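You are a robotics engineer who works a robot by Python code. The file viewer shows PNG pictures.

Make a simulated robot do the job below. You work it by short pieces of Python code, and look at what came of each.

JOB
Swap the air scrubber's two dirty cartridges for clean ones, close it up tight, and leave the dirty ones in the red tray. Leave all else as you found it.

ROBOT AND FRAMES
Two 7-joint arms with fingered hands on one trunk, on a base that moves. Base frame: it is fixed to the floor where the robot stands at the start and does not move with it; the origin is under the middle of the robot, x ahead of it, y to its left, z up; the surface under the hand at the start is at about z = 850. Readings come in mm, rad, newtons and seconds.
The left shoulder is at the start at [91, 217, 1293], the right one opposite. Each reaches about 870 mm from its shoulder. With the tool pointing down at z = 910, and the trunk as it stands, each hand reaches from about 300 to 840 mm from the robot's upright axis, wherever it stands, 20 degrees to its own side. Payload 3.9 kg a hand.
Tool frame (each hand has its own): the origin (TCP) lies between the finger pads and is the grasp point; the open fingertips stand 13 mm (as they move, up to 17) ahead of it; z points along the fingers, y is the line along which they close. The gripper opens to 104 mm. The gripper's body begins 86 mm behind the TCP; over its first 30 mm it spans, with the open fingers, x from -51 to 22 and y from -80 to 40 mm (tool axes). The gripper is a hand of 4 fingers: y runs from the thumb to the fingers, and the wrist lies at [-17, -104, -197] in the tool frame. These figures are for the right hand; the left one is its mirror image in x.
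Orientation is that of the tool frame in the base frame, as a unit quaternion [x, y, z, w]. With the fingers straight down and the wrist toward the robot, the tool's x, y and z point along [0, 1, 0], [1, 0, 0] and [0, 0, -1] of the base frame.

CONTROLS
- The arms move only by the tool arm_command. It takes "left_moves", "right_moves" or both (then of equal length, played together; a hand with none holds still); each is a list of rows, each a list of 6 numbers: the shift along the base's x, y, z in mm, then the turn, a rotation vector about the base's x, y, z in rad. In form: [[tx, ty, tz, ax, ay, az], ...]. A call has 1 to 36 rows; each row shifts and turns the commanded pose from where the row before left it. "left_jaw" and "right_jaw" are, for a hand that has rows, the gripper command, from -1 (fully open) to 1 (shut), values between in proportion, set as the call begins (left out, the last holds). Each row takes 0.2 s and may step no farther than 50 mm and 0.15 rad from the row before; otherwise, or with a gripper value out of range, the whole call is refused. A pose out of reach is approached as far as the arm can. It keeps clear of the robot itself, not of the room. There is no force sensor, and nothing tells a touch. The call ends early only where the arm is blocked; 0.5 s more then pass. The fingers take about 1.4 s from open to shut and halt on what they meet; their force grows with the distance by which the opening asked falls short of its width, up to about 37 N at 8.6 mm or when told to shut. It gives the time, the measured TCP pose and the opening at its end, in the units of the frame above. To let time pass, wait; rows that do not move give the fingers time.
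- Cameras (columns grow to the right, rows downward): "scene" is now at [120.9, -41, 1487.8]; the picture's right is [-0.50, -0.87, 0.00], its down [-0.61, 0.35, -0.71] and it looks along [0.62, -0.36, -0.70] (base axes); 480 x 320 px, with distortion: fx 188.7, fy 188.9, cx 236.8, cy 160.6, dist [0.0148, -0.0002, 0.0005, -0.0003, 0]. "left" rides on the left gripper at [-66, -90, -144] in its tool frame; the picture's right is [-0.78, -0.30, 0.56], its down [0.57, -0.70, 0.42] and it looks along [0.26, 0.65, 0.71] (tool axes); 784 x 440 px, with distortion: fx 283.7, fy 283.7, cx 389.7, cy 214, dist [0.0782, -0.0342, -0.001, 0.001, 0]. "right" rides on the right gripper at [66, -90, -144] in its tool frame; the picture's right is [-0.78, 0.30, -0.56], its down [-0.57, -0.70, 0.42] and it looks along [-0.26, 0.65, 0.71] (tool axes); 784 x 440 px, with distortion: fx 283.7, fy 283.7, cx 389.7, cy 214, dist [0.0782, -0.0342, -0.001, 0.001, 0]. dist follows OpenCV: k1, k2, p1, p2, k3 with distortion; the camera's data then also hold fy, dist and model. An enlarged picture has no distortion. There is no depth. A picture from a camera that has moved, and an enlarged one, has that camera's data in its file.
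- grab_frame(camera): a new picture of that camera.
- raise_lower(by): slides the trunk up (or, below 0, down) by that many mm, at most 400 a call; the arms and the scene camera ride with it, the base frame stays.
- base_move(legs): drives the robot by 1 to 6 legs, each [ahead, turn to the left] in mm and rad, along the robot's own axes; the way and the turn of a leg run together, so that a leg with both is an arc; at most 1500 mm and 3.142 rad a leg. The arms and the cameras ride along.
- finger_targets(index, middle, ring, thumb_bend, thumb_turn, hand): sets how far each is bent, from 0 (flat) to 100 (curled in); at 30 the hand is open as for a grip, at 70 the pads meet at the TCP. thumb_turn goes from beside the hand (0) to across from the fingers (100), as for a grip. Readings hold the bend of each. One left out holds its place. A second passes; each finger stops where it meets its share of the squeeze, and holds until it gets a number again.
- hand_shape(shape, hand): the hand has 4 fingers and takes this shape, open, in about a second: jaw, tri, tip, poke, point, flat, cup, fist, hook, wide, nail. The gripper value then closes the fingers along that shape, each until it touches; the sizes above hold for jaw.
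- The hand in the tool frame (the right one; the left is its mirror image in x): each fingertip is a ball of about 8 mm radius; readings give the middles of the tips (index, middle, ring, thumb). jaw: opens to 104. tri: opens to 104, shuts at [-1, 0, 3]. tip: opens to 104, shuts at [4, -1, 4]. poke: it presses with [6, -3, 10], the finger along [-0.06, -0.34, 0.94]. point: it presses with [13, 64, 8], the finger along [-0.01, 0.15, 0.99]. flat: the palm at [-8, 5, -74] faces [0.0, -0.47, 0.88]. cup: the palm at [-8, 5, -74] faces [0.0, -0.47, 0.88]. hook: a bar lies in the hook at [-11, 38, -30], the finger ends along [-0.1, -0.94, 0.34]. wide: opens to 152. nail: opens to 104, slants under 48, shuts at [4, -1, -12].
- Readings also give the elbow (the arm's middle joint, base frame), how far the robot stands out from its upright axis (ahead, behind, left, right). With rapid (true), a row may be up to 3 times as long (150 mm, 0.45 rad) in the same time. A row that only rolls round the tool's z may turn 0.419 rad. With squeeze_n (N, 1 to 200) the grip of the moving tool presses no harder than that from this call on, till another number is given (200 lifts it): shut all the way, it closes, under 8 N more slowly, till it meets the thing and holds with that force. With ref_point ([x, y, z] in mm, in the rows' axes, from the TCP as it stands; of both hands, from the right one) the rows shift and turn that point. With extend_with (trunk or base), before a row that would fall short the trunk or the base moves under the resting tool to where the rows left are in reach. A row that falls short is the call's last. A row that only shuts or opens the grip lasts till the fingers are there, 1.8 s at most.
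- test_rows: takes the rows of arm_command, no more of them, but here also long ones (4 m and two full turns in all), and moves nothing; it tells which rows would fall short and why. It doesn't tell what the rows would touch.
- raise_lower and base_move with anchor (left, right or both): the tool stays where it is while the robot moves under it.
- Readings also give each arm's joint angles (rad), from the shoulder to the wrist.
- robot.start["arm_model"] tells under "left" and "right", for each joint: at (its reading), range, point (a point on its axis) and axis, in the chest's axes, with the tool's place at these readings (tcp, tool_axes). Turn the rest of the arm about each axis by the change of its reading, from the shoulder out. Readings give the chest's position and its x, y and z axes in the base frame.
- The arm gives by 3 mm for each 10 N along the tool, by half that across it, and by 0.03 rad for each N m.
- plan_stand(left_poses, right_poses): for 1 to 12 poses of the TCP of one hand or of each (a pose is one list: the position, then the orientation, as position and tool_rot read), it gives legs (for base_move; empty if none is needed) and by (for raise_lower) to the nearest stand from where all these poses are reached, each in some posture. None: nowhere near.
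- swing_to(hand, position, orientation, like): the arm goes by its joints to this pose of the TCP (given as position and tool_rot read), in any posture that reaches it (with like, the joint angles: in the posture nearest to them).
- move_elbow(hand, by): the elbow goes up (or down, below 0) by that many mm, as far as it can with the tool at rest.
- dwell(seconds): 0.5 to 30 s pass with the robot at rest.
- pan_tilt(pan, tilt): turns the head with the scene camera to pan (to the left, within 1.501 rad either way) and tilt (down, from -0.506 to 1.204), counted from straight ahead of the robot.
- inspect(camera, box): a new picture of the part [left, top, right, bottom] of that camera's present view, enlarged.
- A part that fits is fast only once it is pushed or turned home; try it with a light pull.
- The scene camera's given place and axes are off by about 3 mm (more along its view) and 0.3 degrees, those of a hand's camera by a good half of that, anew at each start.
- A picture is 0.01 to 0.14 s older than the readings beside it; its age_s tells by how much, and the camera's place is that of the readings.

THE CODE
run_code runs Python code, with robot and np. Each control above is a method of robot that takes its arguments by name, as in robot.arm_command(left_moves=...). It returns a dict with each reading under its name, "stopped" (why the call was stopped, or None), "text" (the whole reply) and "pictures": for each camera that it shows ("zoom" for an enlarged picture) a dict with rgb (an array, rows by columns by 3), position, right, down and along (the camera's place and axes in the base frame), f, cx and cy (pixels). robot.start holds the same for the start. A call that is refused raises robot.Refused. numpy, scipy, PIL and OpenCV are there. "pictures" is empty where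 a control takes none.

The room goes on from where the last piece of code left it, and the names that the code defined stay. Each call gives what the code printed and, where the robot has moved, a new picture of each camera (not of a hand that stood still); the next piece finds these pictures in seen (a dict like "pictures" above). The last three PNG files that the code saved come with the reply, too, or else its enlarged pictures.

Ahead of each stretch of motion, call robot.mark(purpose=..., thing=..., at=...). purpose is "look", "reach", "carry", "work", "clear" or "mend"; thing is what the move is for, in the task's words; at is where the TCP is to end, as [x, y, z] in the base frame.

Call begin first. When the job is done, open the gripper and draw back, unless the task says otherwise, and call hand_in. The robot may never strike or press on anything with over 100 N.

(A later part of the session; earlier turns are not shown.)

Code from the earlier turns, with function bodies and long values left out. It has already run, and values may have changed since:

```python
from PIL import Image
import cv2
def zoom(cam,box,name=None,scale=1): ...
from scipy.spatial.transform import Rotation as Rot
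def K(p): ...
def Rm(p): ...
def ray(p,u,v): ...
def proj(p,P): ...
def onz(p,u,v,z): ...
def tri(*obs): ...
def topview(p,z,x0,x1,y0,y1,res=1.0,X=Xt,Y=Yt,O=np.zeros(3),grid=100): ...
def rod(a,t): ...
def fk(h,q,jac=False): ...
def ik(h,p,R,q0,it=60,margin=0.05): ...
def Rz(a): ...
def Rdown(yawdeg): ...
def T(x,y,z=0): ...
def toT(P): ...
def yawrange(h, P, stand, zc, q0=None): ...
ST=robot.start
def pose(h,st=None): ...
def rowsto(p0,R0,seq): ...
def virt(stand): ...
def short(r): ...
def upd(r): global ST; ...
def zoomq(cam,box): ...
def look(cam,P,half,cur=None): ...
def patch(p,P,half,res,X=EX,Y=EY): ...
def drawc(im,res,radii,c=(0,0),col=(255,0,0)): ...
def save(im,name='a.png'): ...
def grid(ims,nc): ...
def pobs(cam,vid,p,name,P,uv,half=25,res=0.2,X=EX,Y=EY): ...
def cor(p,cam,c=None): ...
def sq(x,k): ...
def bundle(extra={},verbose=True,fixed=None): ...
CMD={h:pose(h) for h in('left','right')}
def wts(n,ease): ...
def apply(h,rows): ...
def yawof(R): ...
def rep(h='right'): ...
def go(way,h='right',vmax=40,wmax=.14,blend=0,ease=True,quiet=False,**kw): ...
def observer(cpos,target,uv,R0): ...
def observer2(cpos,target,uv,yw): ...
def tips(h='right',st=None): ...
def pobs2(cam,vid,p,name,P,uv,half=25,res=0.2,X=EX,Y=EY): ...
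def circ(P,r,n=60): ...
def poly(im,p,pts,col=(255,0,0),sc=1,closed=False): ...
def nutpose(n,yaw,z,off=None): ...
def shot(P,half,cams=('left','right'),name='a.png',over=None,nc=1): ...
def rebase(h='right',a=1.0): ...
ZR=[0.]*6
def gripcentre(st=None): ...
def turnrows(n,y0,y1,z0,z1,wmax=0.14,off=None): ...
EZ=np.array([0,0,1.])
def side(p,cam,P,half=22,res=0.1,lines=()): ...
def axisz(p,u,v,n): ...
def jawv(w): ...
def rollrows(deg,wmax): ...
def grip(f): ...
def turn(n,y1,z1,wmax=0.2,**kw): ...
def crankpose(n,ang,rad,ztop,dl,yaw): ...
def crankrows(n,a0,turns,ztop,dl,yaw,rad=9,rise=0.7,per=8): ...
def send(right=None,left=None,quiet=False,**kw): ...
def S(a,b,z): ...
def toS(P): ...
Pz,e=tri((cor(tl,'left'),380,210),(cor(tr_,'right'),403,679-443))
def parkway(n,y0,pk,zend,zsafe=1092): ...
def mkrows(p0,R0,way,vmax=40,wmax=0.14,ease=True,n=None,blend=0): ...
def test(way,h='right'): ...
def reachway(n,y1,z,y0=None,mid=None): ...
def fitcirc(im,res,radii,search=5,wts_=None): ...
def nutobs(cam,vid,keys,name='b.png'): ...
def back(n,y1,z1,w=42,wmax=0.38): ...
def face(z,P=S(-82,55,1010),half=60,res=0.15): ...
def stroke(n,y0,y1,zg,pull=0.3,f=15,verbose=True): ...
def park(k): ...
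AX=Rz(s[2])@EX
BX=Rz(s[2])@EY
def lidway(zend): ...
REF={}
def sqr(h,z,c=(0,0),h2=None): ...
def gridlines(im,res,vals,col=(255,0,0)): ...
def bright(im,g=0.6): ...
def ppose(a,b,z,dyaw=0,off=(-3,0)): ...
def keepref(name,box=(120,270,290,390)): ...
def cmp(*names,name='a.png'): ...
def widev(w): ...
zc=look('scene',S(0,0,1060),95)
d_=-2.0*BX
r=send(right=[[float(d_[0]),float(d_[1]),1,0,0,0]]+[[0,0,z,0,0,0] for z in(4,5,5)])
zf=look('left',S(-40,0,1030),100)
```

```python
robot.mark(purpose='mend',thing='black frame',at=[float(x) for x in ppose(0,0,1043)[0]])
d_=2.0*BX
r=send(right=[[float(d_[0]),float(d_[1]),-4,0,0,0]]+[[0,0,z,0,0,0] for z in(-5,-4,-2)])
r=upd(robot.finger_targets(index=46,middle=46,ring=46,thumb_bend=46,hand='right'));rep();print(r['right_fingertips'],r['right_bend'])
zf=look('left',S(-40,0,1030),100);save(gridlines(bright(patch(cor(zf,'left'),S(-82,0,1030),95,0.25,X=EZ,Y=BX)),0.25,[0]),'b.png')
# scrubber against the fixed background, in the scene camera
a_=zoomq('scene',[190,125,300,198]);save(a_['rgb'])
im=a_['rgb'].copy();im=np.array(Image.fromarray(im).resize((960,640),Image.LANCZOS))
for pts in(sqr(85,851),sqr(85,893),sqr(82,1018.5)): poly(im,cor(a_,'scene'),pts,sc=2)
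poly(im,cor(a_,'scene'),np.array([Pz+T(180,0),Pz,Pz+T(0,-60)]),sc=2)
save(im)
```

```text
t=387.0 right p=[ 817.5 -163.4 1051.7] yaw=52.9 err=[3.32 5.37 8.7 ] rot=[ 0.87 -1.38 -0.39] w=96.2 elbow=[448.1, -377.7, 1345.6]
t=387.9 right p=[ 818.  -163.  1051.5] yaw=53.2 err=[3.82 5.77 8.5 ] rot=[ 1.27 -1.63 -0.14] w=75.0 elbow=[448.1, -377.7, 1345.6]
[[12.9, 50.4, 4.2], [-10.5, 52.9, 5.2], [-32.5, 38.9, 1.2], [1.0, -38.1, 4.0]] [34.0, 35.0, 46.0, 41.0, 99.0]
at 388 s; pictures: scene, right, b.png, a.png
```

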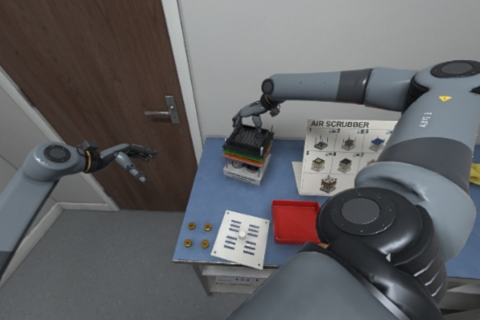

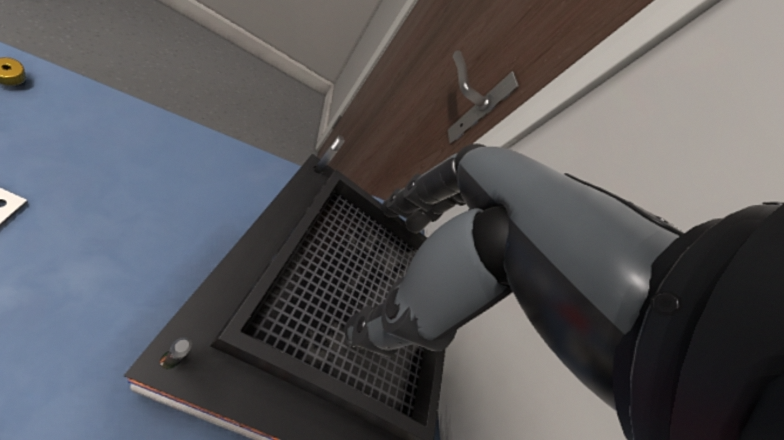

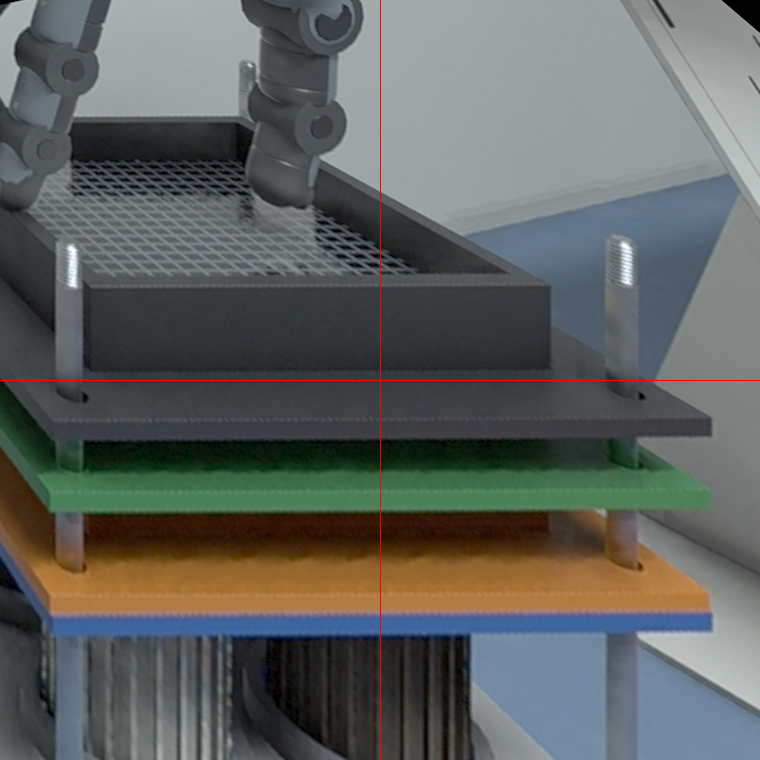

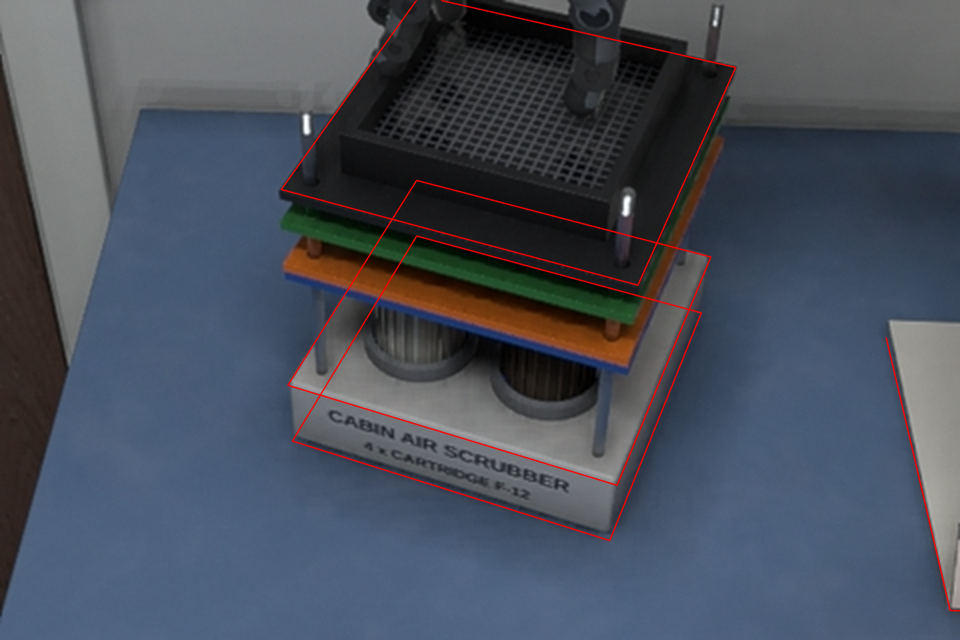

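```python
robot.mark(purpose='mend',thing='black frame',at=[float(x) for x in ppose(0,0,1033,off=(-3,4))[0]])
r=send(right=[[0,0,8,0,0,0],[0,0,9,0,0,0]]);rebase(a=0.3)
r=send(right=[ZR],right_jaw=-1);print(r['right_fingertips'],r['right_bend'])
OFFW=(-3,4.0)
r=go([ppose(0,0,1031.5,off=OFFW)],vmax=9);print([toS(t) for t in tips()])
```

```text
t=389.5 right p=[ 815.9 -166.2 1058.7] yaw=53.1 err=[ 1.72  2.57 -1.3 ] rot=[ 0.    0.   -0.25] w=75.9 elbow=[447.5, -376.4, 1345.2]
t=391.7 right p=[ 814.3 -169.9 1059.6] yaw=53.1 err=[-0.39 -1.9  -0.01] rot=[ 0.    0.   -0.17] w=151.7 elbow=[445.0, -380.3, 1348.9]
[[15.2, 82.1, -14.9], [-11.1, 84.2, -12.8], [-36.8, 83.4, -17.3], [0.1, -84.0, -14.2]] [14.0, 16.0, 13.0, 0.0, 96.0]
t=393.0 right p=[ 811.5 -173.6 1030.5] yaw=53.1 err=[-0.59 -2.03 -1.  ] rot=[-0.07  0.14 -0.25] w=151.7 elbow=[450.5, -378.4, 1341.6]
[array([ -17.08,   76.23, 1045.21]), array([   9.22,   78.21, 1043.07]), array([  34.93,   77.31, 1047.54]), array([  -2.71,  -89.94, 1044.91])]
at 393 s; pictures: scene, right
```

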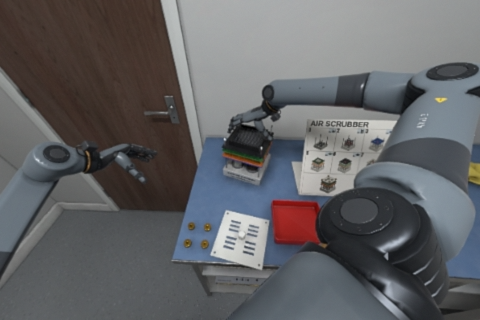

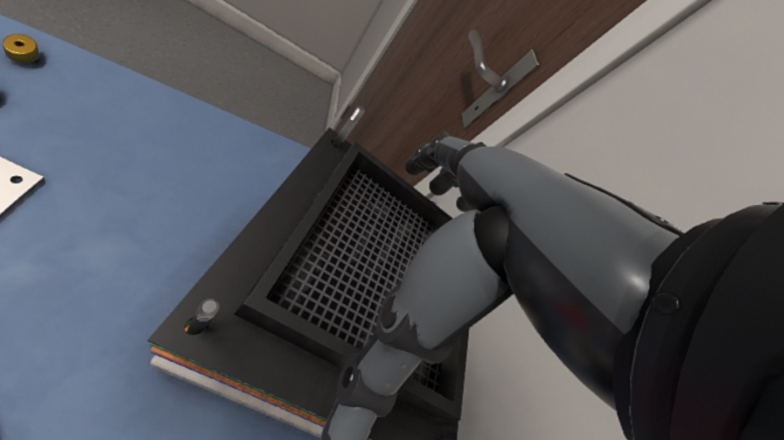

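```python
rebase(a=0.8)
r=send(right=rowsto(*CMD['right'],[ppose(0,0,1031.3,off=OFFW)]))
r=upd(robot.finger_targets(index=27,middle=28,ring=27,thumb_bend=42,hand='right'));rep();print(r['right_fingertips'],r['right_bend']);print([toS(t) for t in tips()])
keepref('black0')
zc=look('scene',S(0,0,1060),95)
save(bright(patch(cor(zc,'scene'),S(0,0,1060),95,0.25,X=EZ,Y=BX)),'b.png')
```

```text
t=393.5 right p=[ 812.5 -172.  1032.4] yaw=53.4 err=[ 0.41 -0.43  1.1 ] rot=[ 0.11 -0.04  0.11] w=151.7 elbow=[448.3, -378.2, 1340.7]
t=394.8 right p=[ 813.2 -172.8 1036.5] yaw=53.9 err=[ 1.11 -1.23  5.2 ] rot=[ 0.62 -1.05  0.58] w=122.2 elbow=[447.6, -381.2, 1338.6]
[[13.8, 72.6, -4.1], [-10.6, 71.5, 0.8], [-35.5, 71.9, -3.7], [4.0, -63.7, -1.1]] [20.0, 23.0, 21.0, 0.0, 95.0]
[array([ -15.95,   68.04, 1041.9 ]), array([   8.5 ,   67.29, 1037.19]), array([  33.36,   67.85, 1041.9 ]), array([  -4.73,  -68.07, 1036.32])]
at 395 s; pictures: scene, right, b.png
```

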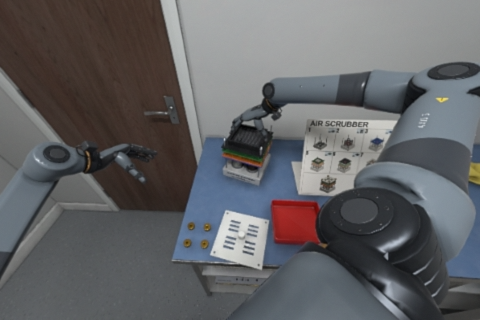

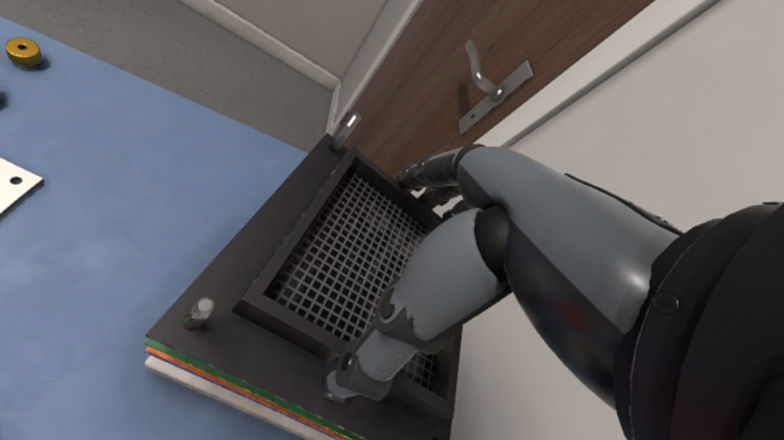

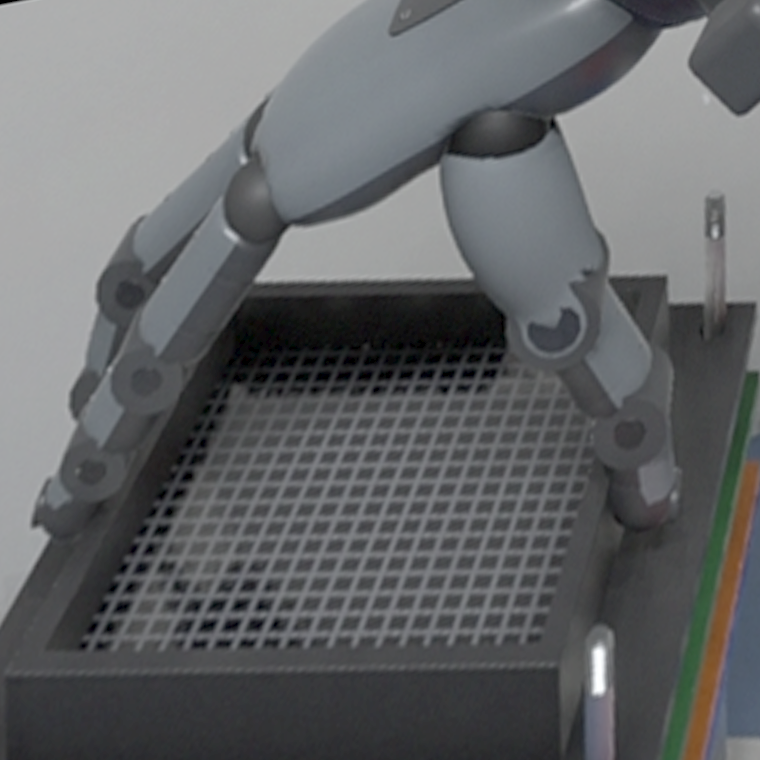

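```python
d_=3.5*BX
r=send(right=[[float(d_[0]),float(d_[1]),3,0,0,0]]);print(r['right_fingertips'],r['right_bend'])
r=upd(robot.finger_targets(index=32,middle=32,ring=31,hand='right'));rep();print(r['right_fingertips'],r['right_bend']);print([toS(t) for t in tips()])
keepref('black0')
zc=look('scene',S(0,0,1060),95)
save(bright(patch(cor(zc,'scene'),S(0,0,1060),95,0.25,X=EZ,Y=BX)),'b.png')
```

```text
t=395.3 right p=[ 813.5 -171.2 1037. ] yaw=53.6 err=[-0.68 -2.43  2.7 ] rot=[ 0.76 -0.98  0.33] w=122.1 elbow=[446.7, -377.9, 1342.6]
[[13.5, 72.4, -4.1], [-10.6, 69.9, 1.1], [-36.2, 71.6, -4.1], [3.7, -63.9, -1.2]] [20.0, 23.0, 22.0, 0.0, 95.0]
t=396.2 right p=[ 814.8 -169.6 1039.3] yaw=53.6 err=[ 0.62 -0.83  5.  ] rot=[ 0.91 -0.9   0.33] w=122.5 elbow=[449.3, -375.8, 1341.0]
[[13.2, 69.4, -2.2], [-11.1, 68.0, 1.4], [-35.6, 67.7, -3.5], [1.9, -66.9, -2.8]] [22.0, 25.0, 24.0, 0.0, 95.0]
[array([ -15.61,   68.46, 1042.99]), array([   8.71,   67.28, 1039.44]), array([  33.19,   67.01, 1044.41]), array([  -3.52,  -67.75, 1040.61])]
at 396 s; pictures: scene, right, b.png
```

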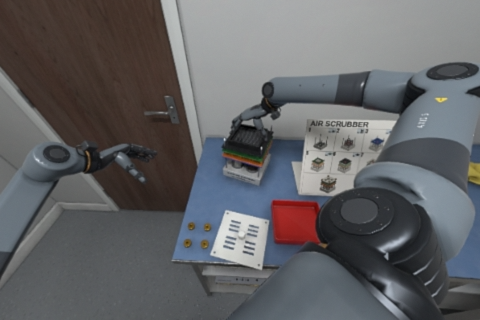

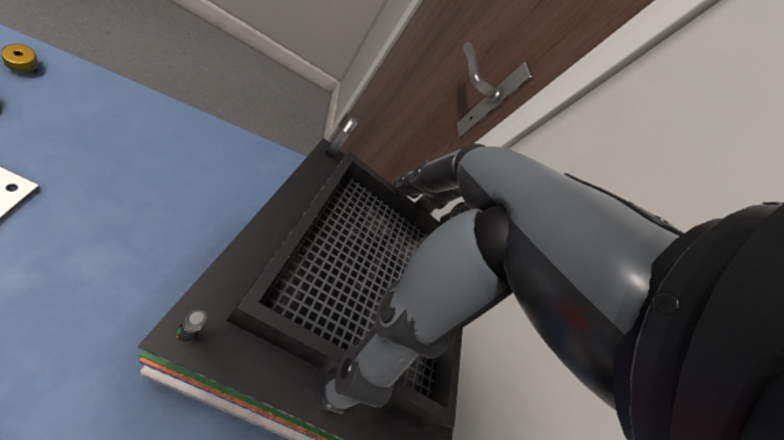

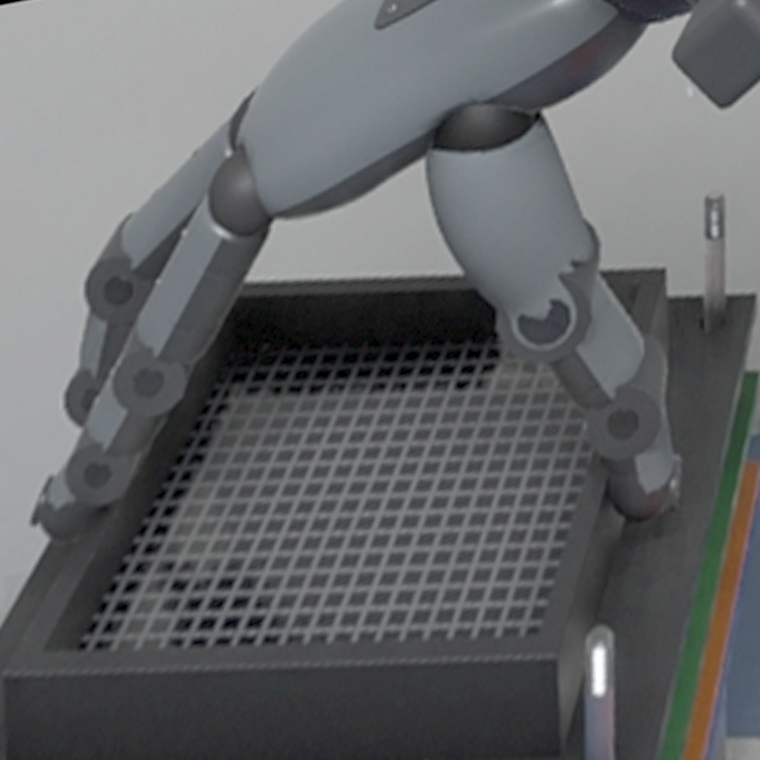

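```python
robot.mark(purpose='carry',thing='black frame',at=[float(x) for x in ppose(-196,102,872)[0]])
r=send(right=[[0,0,z,0,0,0] for z in(3,5,5,5)]);print(r['right_fingertips'],r['right_bend'])
keepref('black1')
zf=look('left',S(-40,0,1030),100);save(gridlines(bright(patch(cor(zf,'left'),S(-82,0,1030),95,0.25,X=EZ,Y=BX)),0.25,[0]),'a.png')
zc=look('scene',S(0,0,1070),95)
save(bright(patch(cor(zc,'scene'),S(0,0,1070),95,0.25,X=EZ,Y=BX)),'b.png')
```

```text
t=397.5 right p=[ 815.5 -168.7 1050.5] yaw=53.6 err=[ 1.32  0.07 -1.8 ] rot=[0.04 0.11 0.33] w=121.7 elbow=[449.7, -375.2, 1342.5]
[[13.2, 67.9, -1.3], [-11.1, 68.0, 1.4], [-35.6, 67.7, -3.5], [4.6, -67.7, -2.8]] [22.0, 25.0, 24.0, 0.0, 95.0]
at 397 s; pictures: scene, right, a.png, b.png
```

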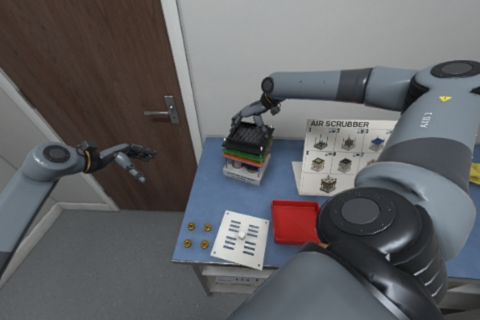

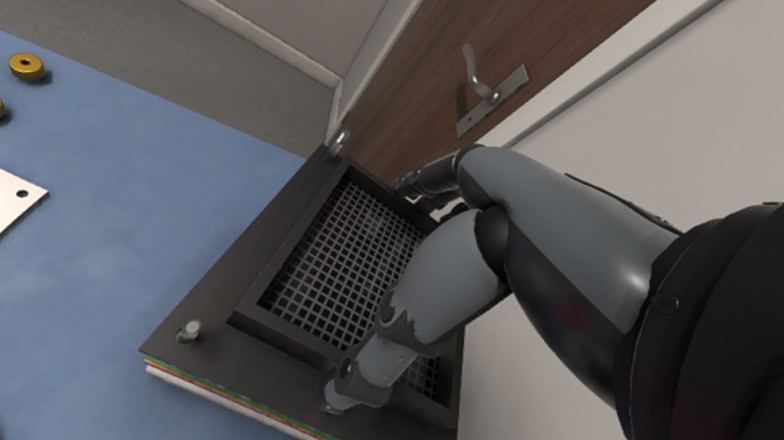

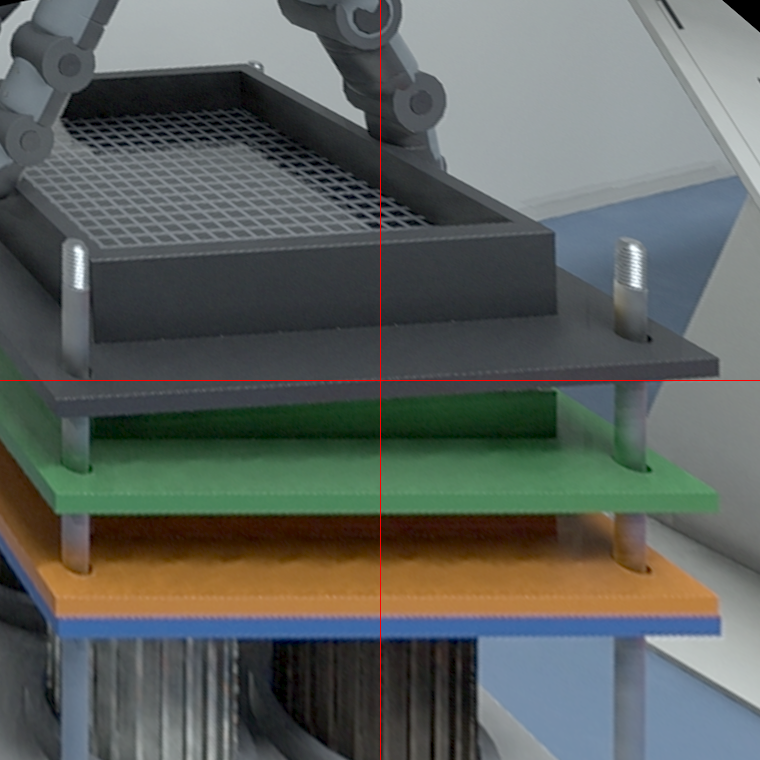

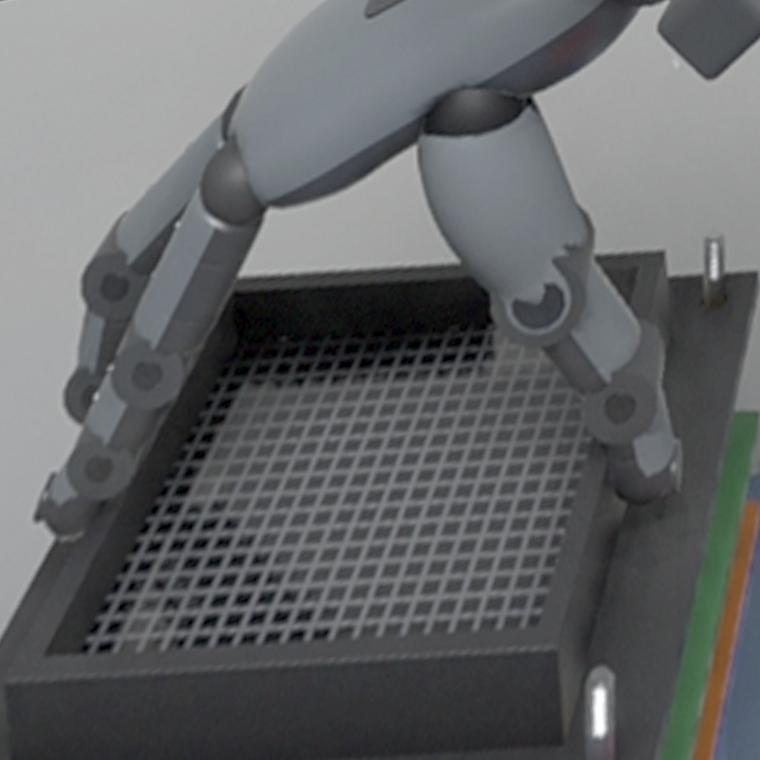

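```python
def about(pose_,piv,rv,d=(0,0,0)):
    p,R=pose_;Q=Rot.from_rotvec(rv).as_matrix();return piv+Q@(p-piv)+np.array(d),Q@R
rv=np.radians(3.6)*AX+np.radians(1.6)*BX
w1=about(CMD['right'],S(0,0,1031),rv,(0,0,6))
r=go([(w1[0],w1[1],3),(w1[0]+[0,0,14],w1[1],5)],wmax=0.03,ease=False);print(r['right_fingertips'],r['right_bend'])
keepref('black2');cmp('black1','black2',name='c.png')
zf=look('left',S(-40,0,1030),100);save(gridlines(bright(patch(cor(zf,'left'),S(-82,0,1030),95,0.25,X=EZ,Y=BX)),0.25,[0]),'a.png')
zc=look('scene',S(0,0,1070),95)
save(bright(patch(cor(zc,'scene'),S(0,0,1070),95,0.25,X=EZ,Y=BX)),'b.png')
```

```text
t=398.9 right p=[ 815.5 -170.6 1071.8] yaw=53.3 err=[ 1.65 -0.41 -0.5 ] rot=[-0.29 -0.07  0.07] w=120.9 elbow=[439.1, -379.7, 1351.8]
[[12.9, 67.9, -0.7], [-11.1, 68.0, 1.4], [-35.6, 67.7, -3.5], [4.6, -67.7, -2.8]] [23.0, 25.0, 24.0, 0.0, 95.0]
at 399 s; pictures: scene, right, c.png, a.png, b.png
```

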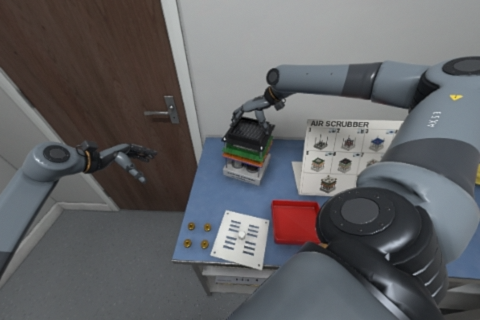

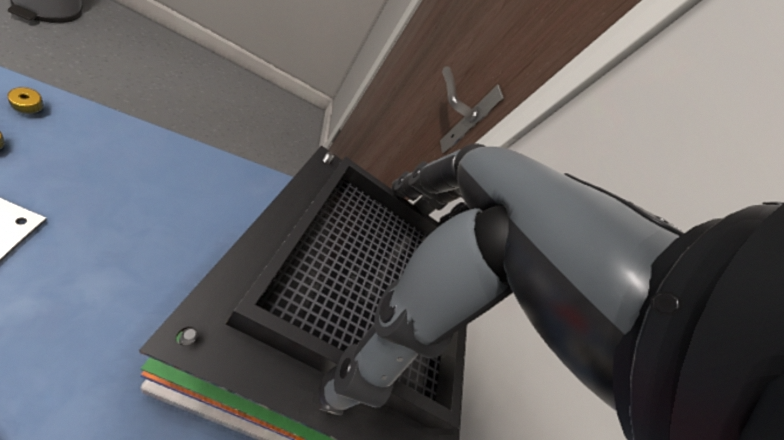

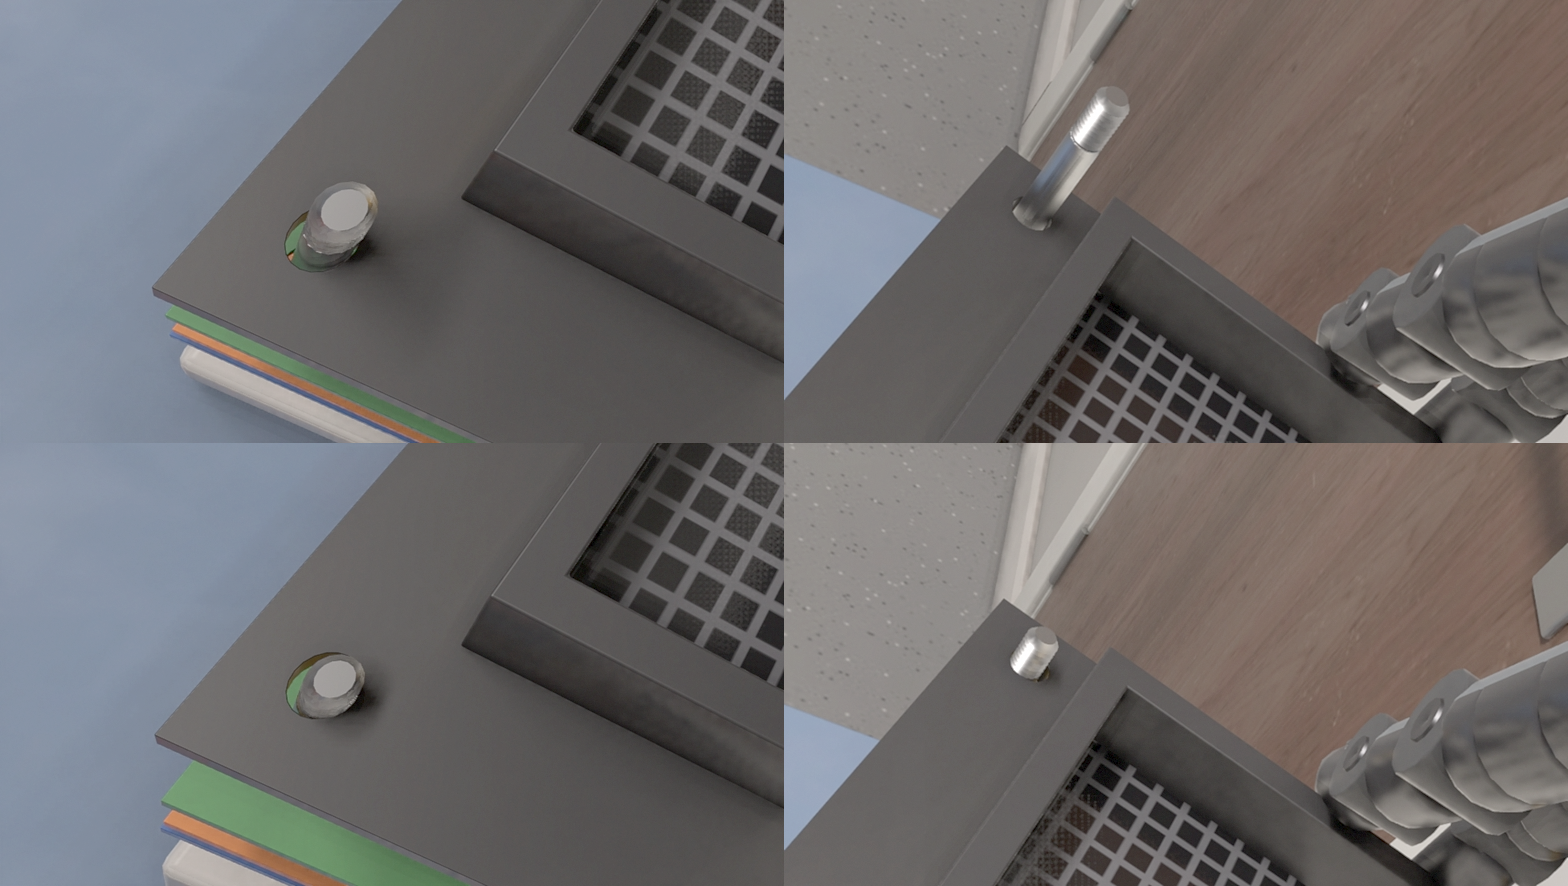

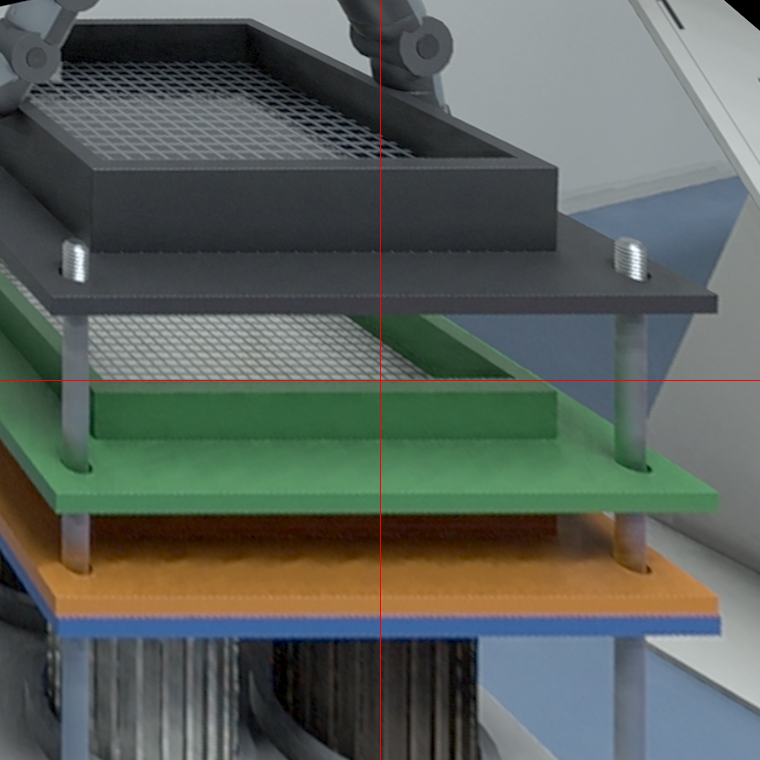

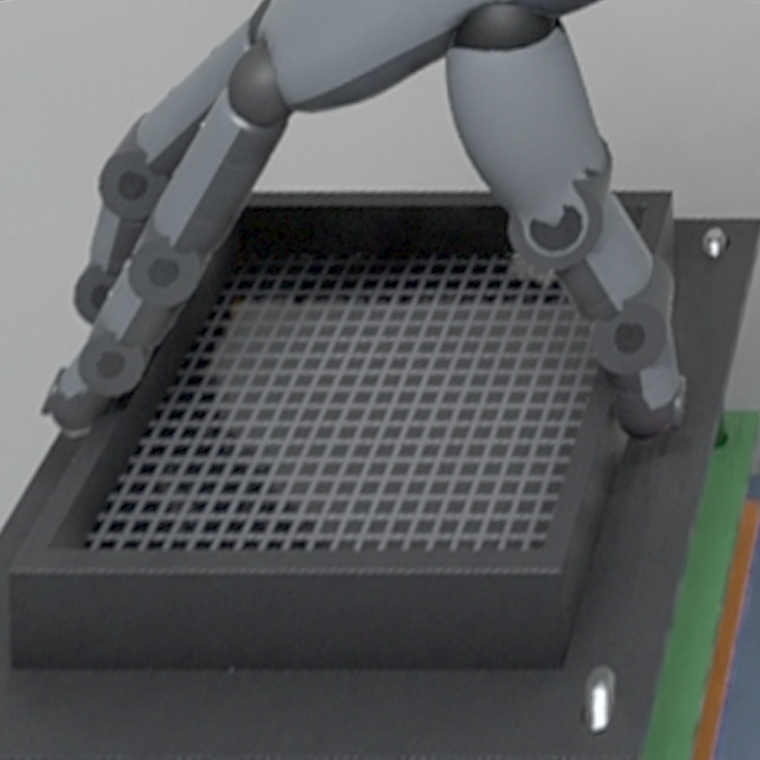

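```python
r=send(right=[[0,0,z,0,0,0] for z in(4,6,5,2)]);print(r['right_fingertips'],r['right_bend'])
keepref('black3');t0=ST['time_s']
r=upd(robot.dwell(seconds=1.0));print(r['right_fingertips'],r['right_bend'],r['time_s']-t0)
keepref('black4');cmp('black2','black3','black4',name='c.png')
def shift(a,b,box):
    x0,y0,x1,y1=box;A=cv2.cvtColor(a,cv2.COLOR_RGB2GRAY).astype(np.float32);B=cv2.cvtColor(b,cv2.COLOR_RGB2GRAY).astype(np.float32)
    m=cv2.matchTemplate(B[y0-40:y1+40,x0-40:x1+40],A[y0:y1,x0:x1],cv2.TM_CCOEFF_NORMED);k=np.unravel_index(m.argmax(),m.shape)
    return k[1]-40,k[0]-40,round(float(m.max()),2)
for a_,b_ in(('black1','black2'),('black2','black3'),('black3','black4')):
    print(a_,b_,shift(REF[a_]['zoom']['rgb'],REF[b_]['zoom']['rgb'],(450,80,640,230)),shift(REF[a_]['zoom2']['rgb'],REF[b_]['zoom2']['rgb'],(290,230,420,340)))
```

```text
t=400.0 right p=[ 815.  -170.2 1088.9] yaw=53.2 err=[ 1.15 -0.01 -0.4 ] rot=[-0.18 -0.1  -0.04] w=120.8 elbow=[435.5, -379.3, 1356.1]
[[12.9, 67.9, -0.7], [-11.3, 67.4, 1.7], [-36.7, 66.4, -2.4], [4.8, -67.6, -2.9]] [23.0, 26.0, 25.0, 0.0, 94.0]
[[12.9, 67.9, -0.7], [-11.3, 67.4, 1.7], [-36.7, 66.4, -2.4], [4.8, -67.6, -2.9]] [23.0, 26.0, 25.0, 0.0, 94.0] 1.0
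black1 black2 (np.int64(-3), np.int64(2), 0.96) (np.int64(-3), np.int64(6), 0.97)
black2 black3 (np.int64(-6), np.int64(-7), 0.98) (np.int64(0), np.int64(-1), 0.96)
black3 black4 (np.int64(0), np.int64(0), 1.0) (np.int64(0), np.int64(0), 1.0)
at 401 s; pictures: scene, right, c.png
```

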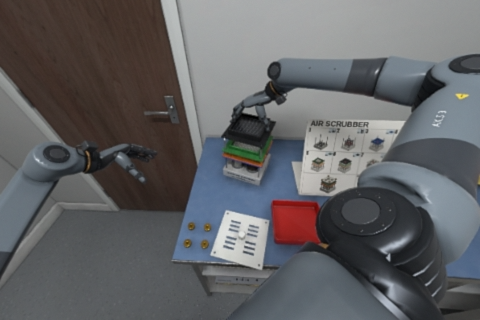

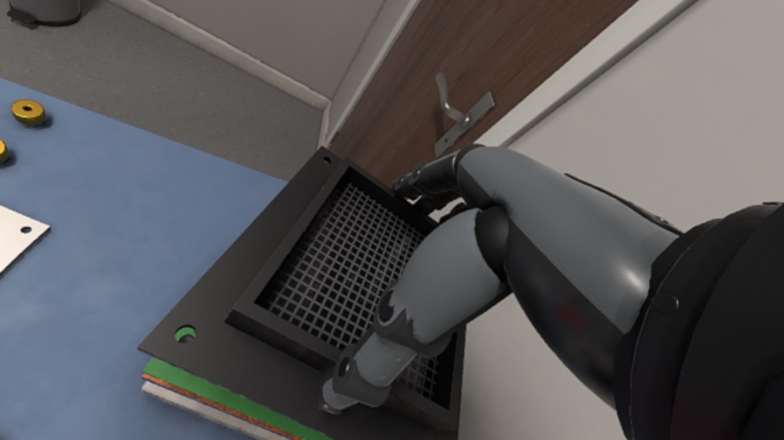

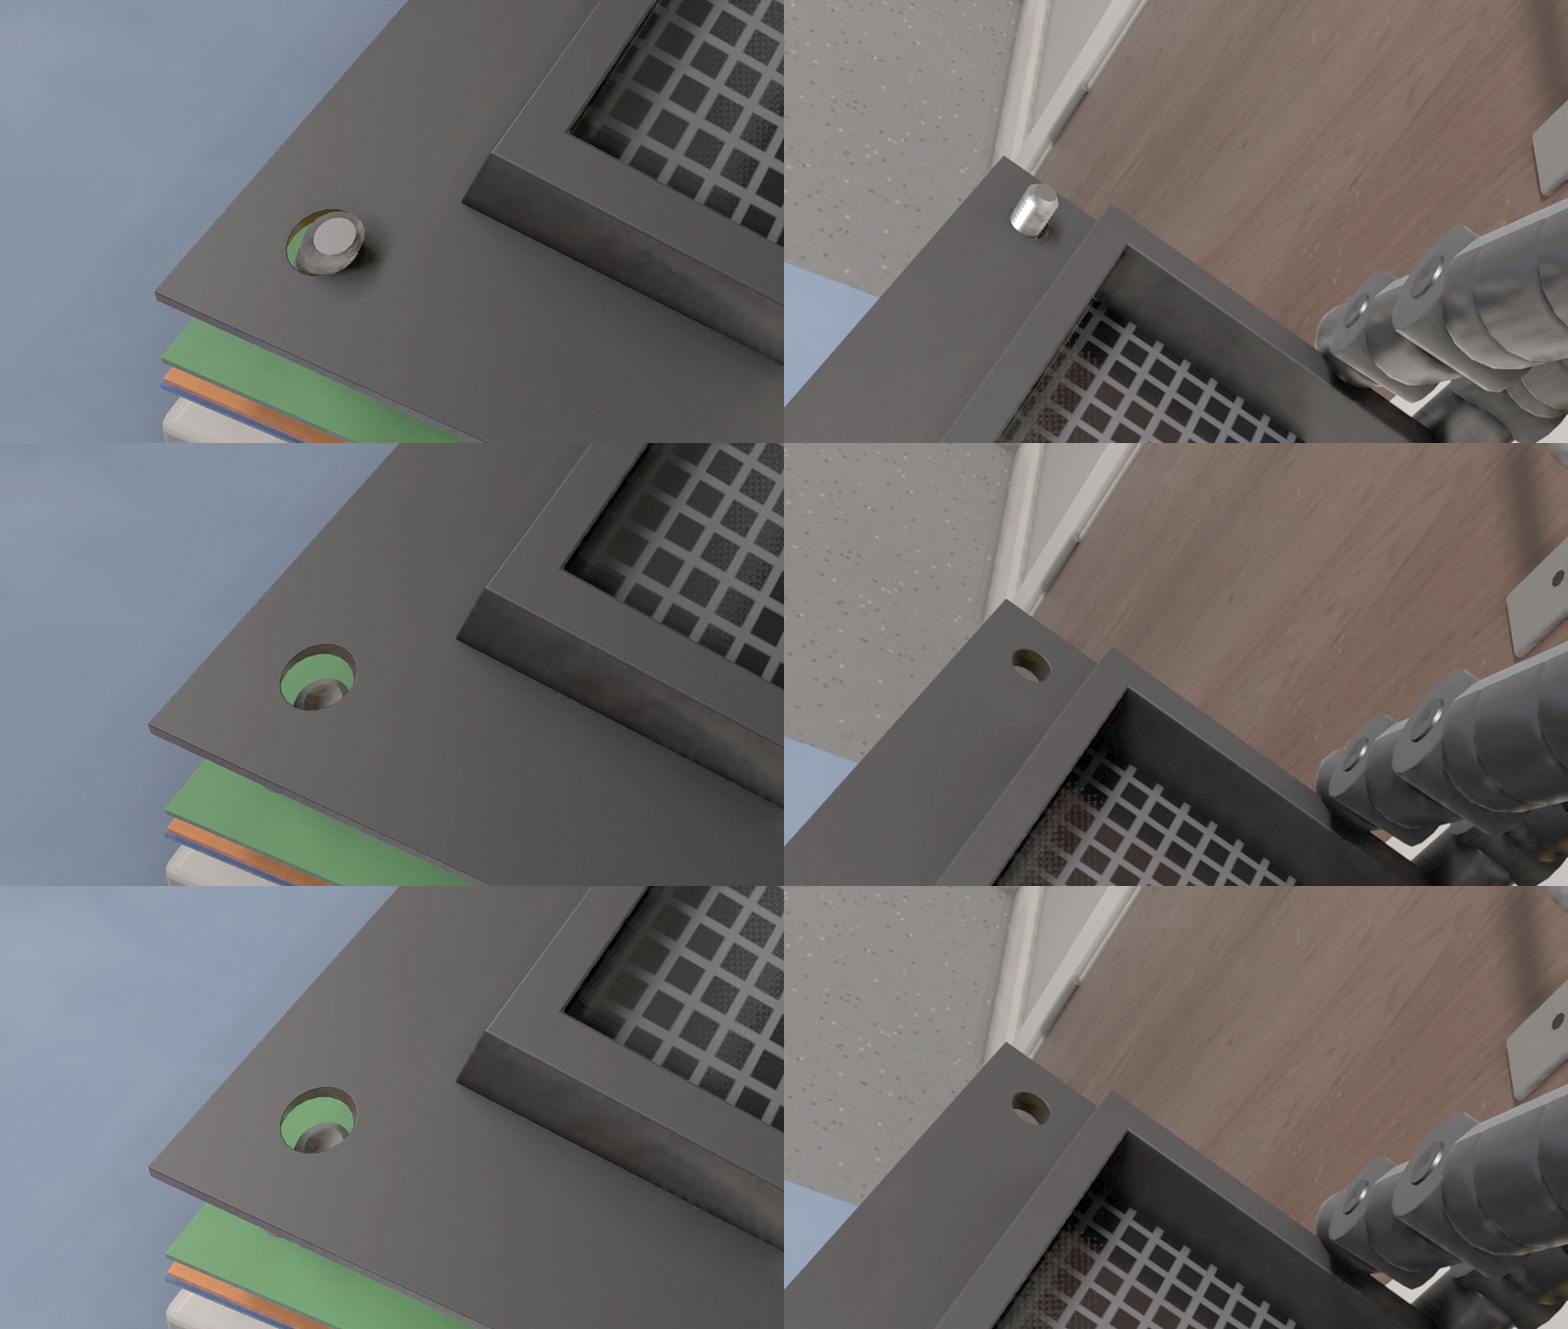

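```python
HOV={}
HOV['black']=CMD['right']
def D(a,b,z): return a*AX+b*BX+np.array([0,0,z])
def carryout(zbot_now,zbot_end,v=25):
    p,R=CMD['right'];dz=zbot_end-zbot_now;up=max(0,1072-zbot_now)
    return [(p+[0,0,up],R,8),(p+D(-185,85,up),R,v),(p+D(-202,102,up-45),R,v),(p+D(-198,102,dz+35),R,v),(p+D(-196,102,dz+8),R,14),(p+D(-196,102,dz),R,5)]
way=carryout(1062,849.5);t=test(way);print(t);assert 'every' in t
r=go(way,blend=0.8);print(r['right_fingertips'],r['right_bend'])
keepref('black5');cmp('black4','black5',name='c.png')
print(shift(REF['black4']['zoom']['rgb'],REF['black5']['zoom']['rgb'],(450,80,640,230)),shift(REF['black4']['zoom2']['rgb'],REF['black5']['zoom2']['rgb'],(290,230,420,340)))
save(bright(look('left',S(-196,102,870),100)['rgb']))
```

```text
every row is in reach
t=405.9 right p=[718.6  28.5 877. ] yaw=53.4 err=[ 0.96 -0.21  0.2 ] rot=[ 0.18 -0.11  0.18] w=120.7 elbow=[499.5, -340.7, 1229.5]
[[13.5, 66.7, -0.9], [-11.3, 67.4, 1.7], [-35.7, 67.2, -1.5], [4.8, -67.6, -2.9]] [23.0, 26.0, 25.0, 0.0, 94.0]
(np.int64(-1), np.int64(1), 0.95) (np.int64(-2), np.int64(5), 0.9)
at 406 s; pictures: scene, right, c.png, a.png
```

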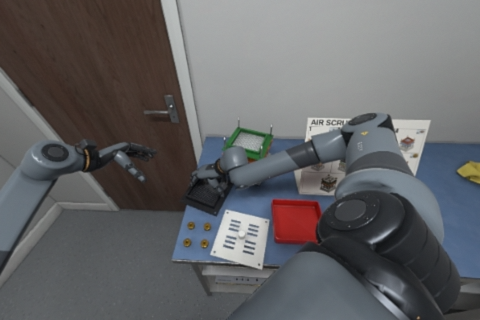

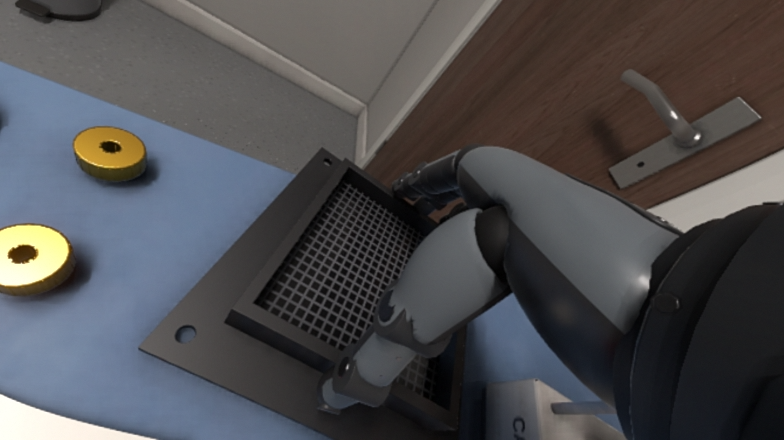

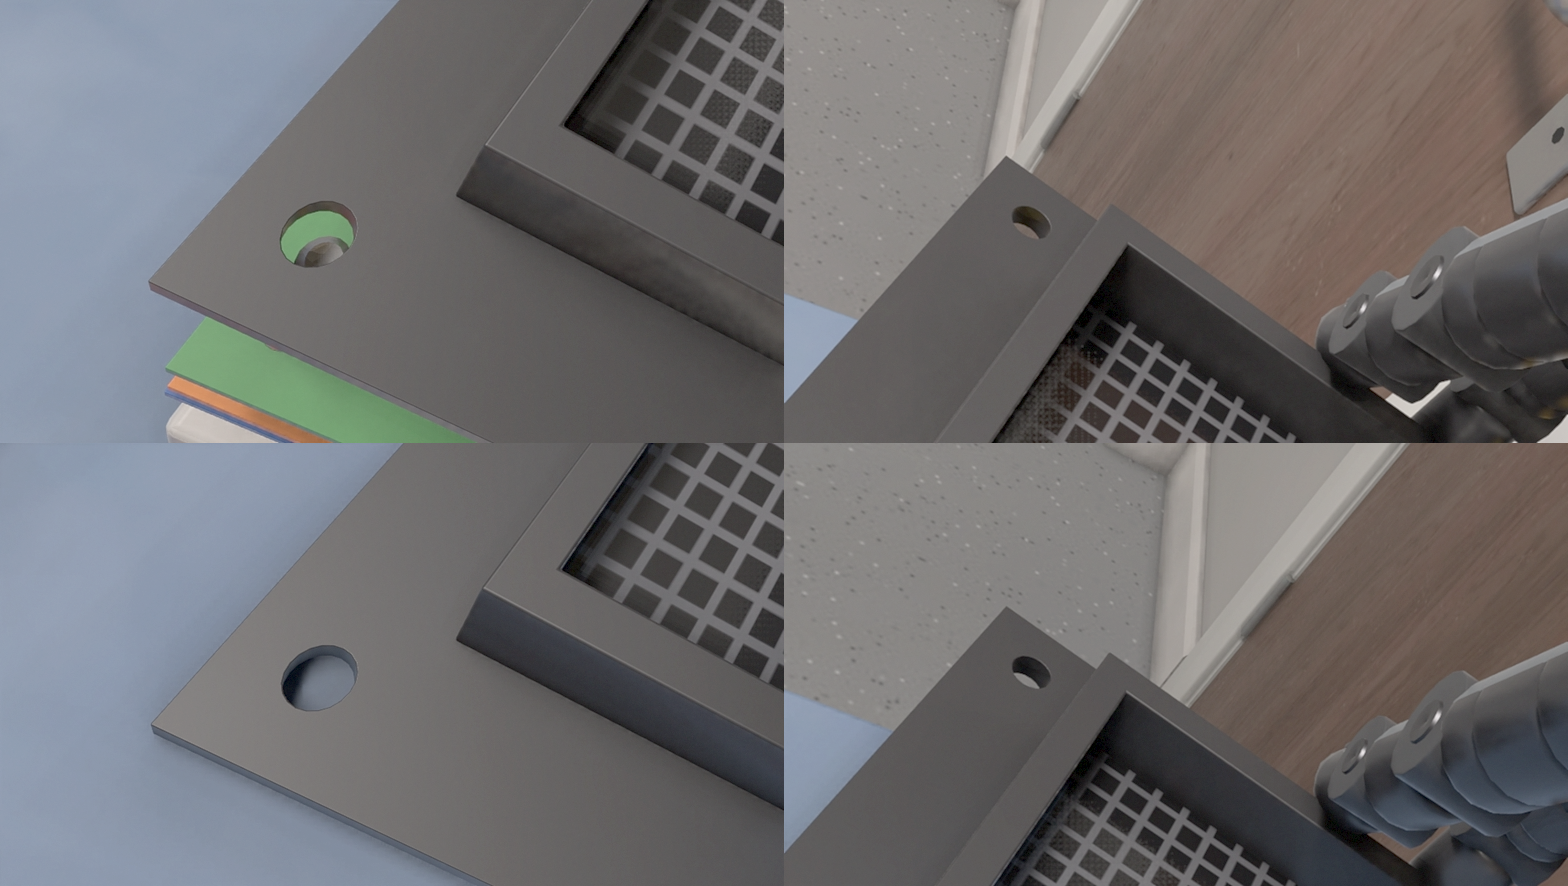

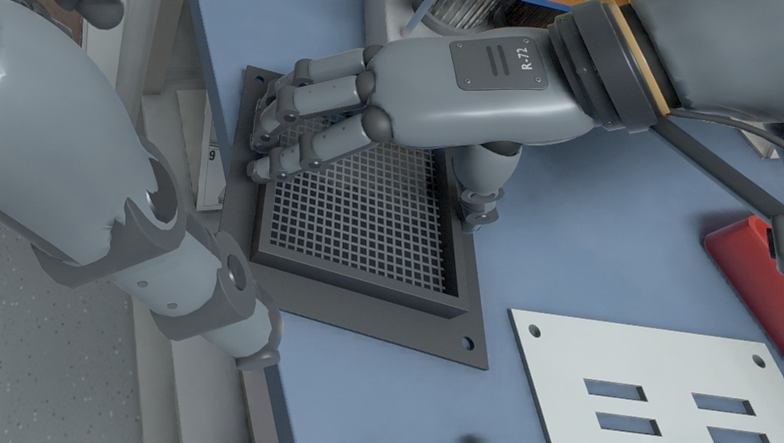

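```python
r=send(right=[[0,0,-1.5,0,0,0]])
zg=look('left',S(0,0,1005),100)
save(grid([gridlines(bright(patch(cor(zg,'left'),S(0,0,1014.5),90,0.3,X=AX,Y=BX)),0.3,[-61,61]),bright(zg['rgb'])],2))
robot.mark(purpose='clear',thing='black frame',at=[float(x) for x in CMD['right'][0]+[0,0,30]])
r=send(right=[ZR],right_jaw=-1,quiet=True)
keepref('black6')
def gpose(a,b,z,roll=1.5,dyaw=0):
    p,R=ppose(a,b,z,dyaw,off=(-3,0.5));return p,Rot.from_rotvec(np.radians(roll)*AX).as_matrix()@R
def wayin(zg):
    p,R=CMD['right'];g=gpose(0,0,zg)
    return [(p+[0,0,25],R,15),(gpose(-185,95,1060)[0],g[1]),(gpose(-130,60,1085)[0],g[1]),(gpose(0,0,1082)[0],g[1]),(g[0]+[0,0,14],g[1],20),(g[0],g[1],8)]
way=wayin(1008.3);t=test(way);print(t);assert 'every' in t
robot.mark(purpose='reach',thing='green frame',at=[float(x) for x in way[-1][0]])
r=go(way,blend=0.6);print([toS(t) for t in tips()])
cmp('black5','black6',name='c.png')
```

```text
t=406.3 right p=[718.3  28.2 876.2] yaw=53.5 err=[ 0.66 -0.51  0.9 ] rot=[ 0.29 -0.15  0.29] w=120.8 elbow=[496.1, -340.5, 1226.8]
every row is in reach
t=411.4 right p=[ 813.7 -167.9 1008.7] yaw=53.4 err=[-0.48  0.87  0.4 ] rot=[ 0.03 -0.12  0.08] w=151.6 elbow=[455.4, -372.8, 1337.3]
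[array([ -19.13,   82.46, 1025.08]), array([   6.87,   82.99, 1025.43]), array([  32.27,   81.67, 1027.33]), array([  -3.6 ,  -84.94, 1019.94])]
at 411 s; pictures: scene, right, a.png, c.png
```

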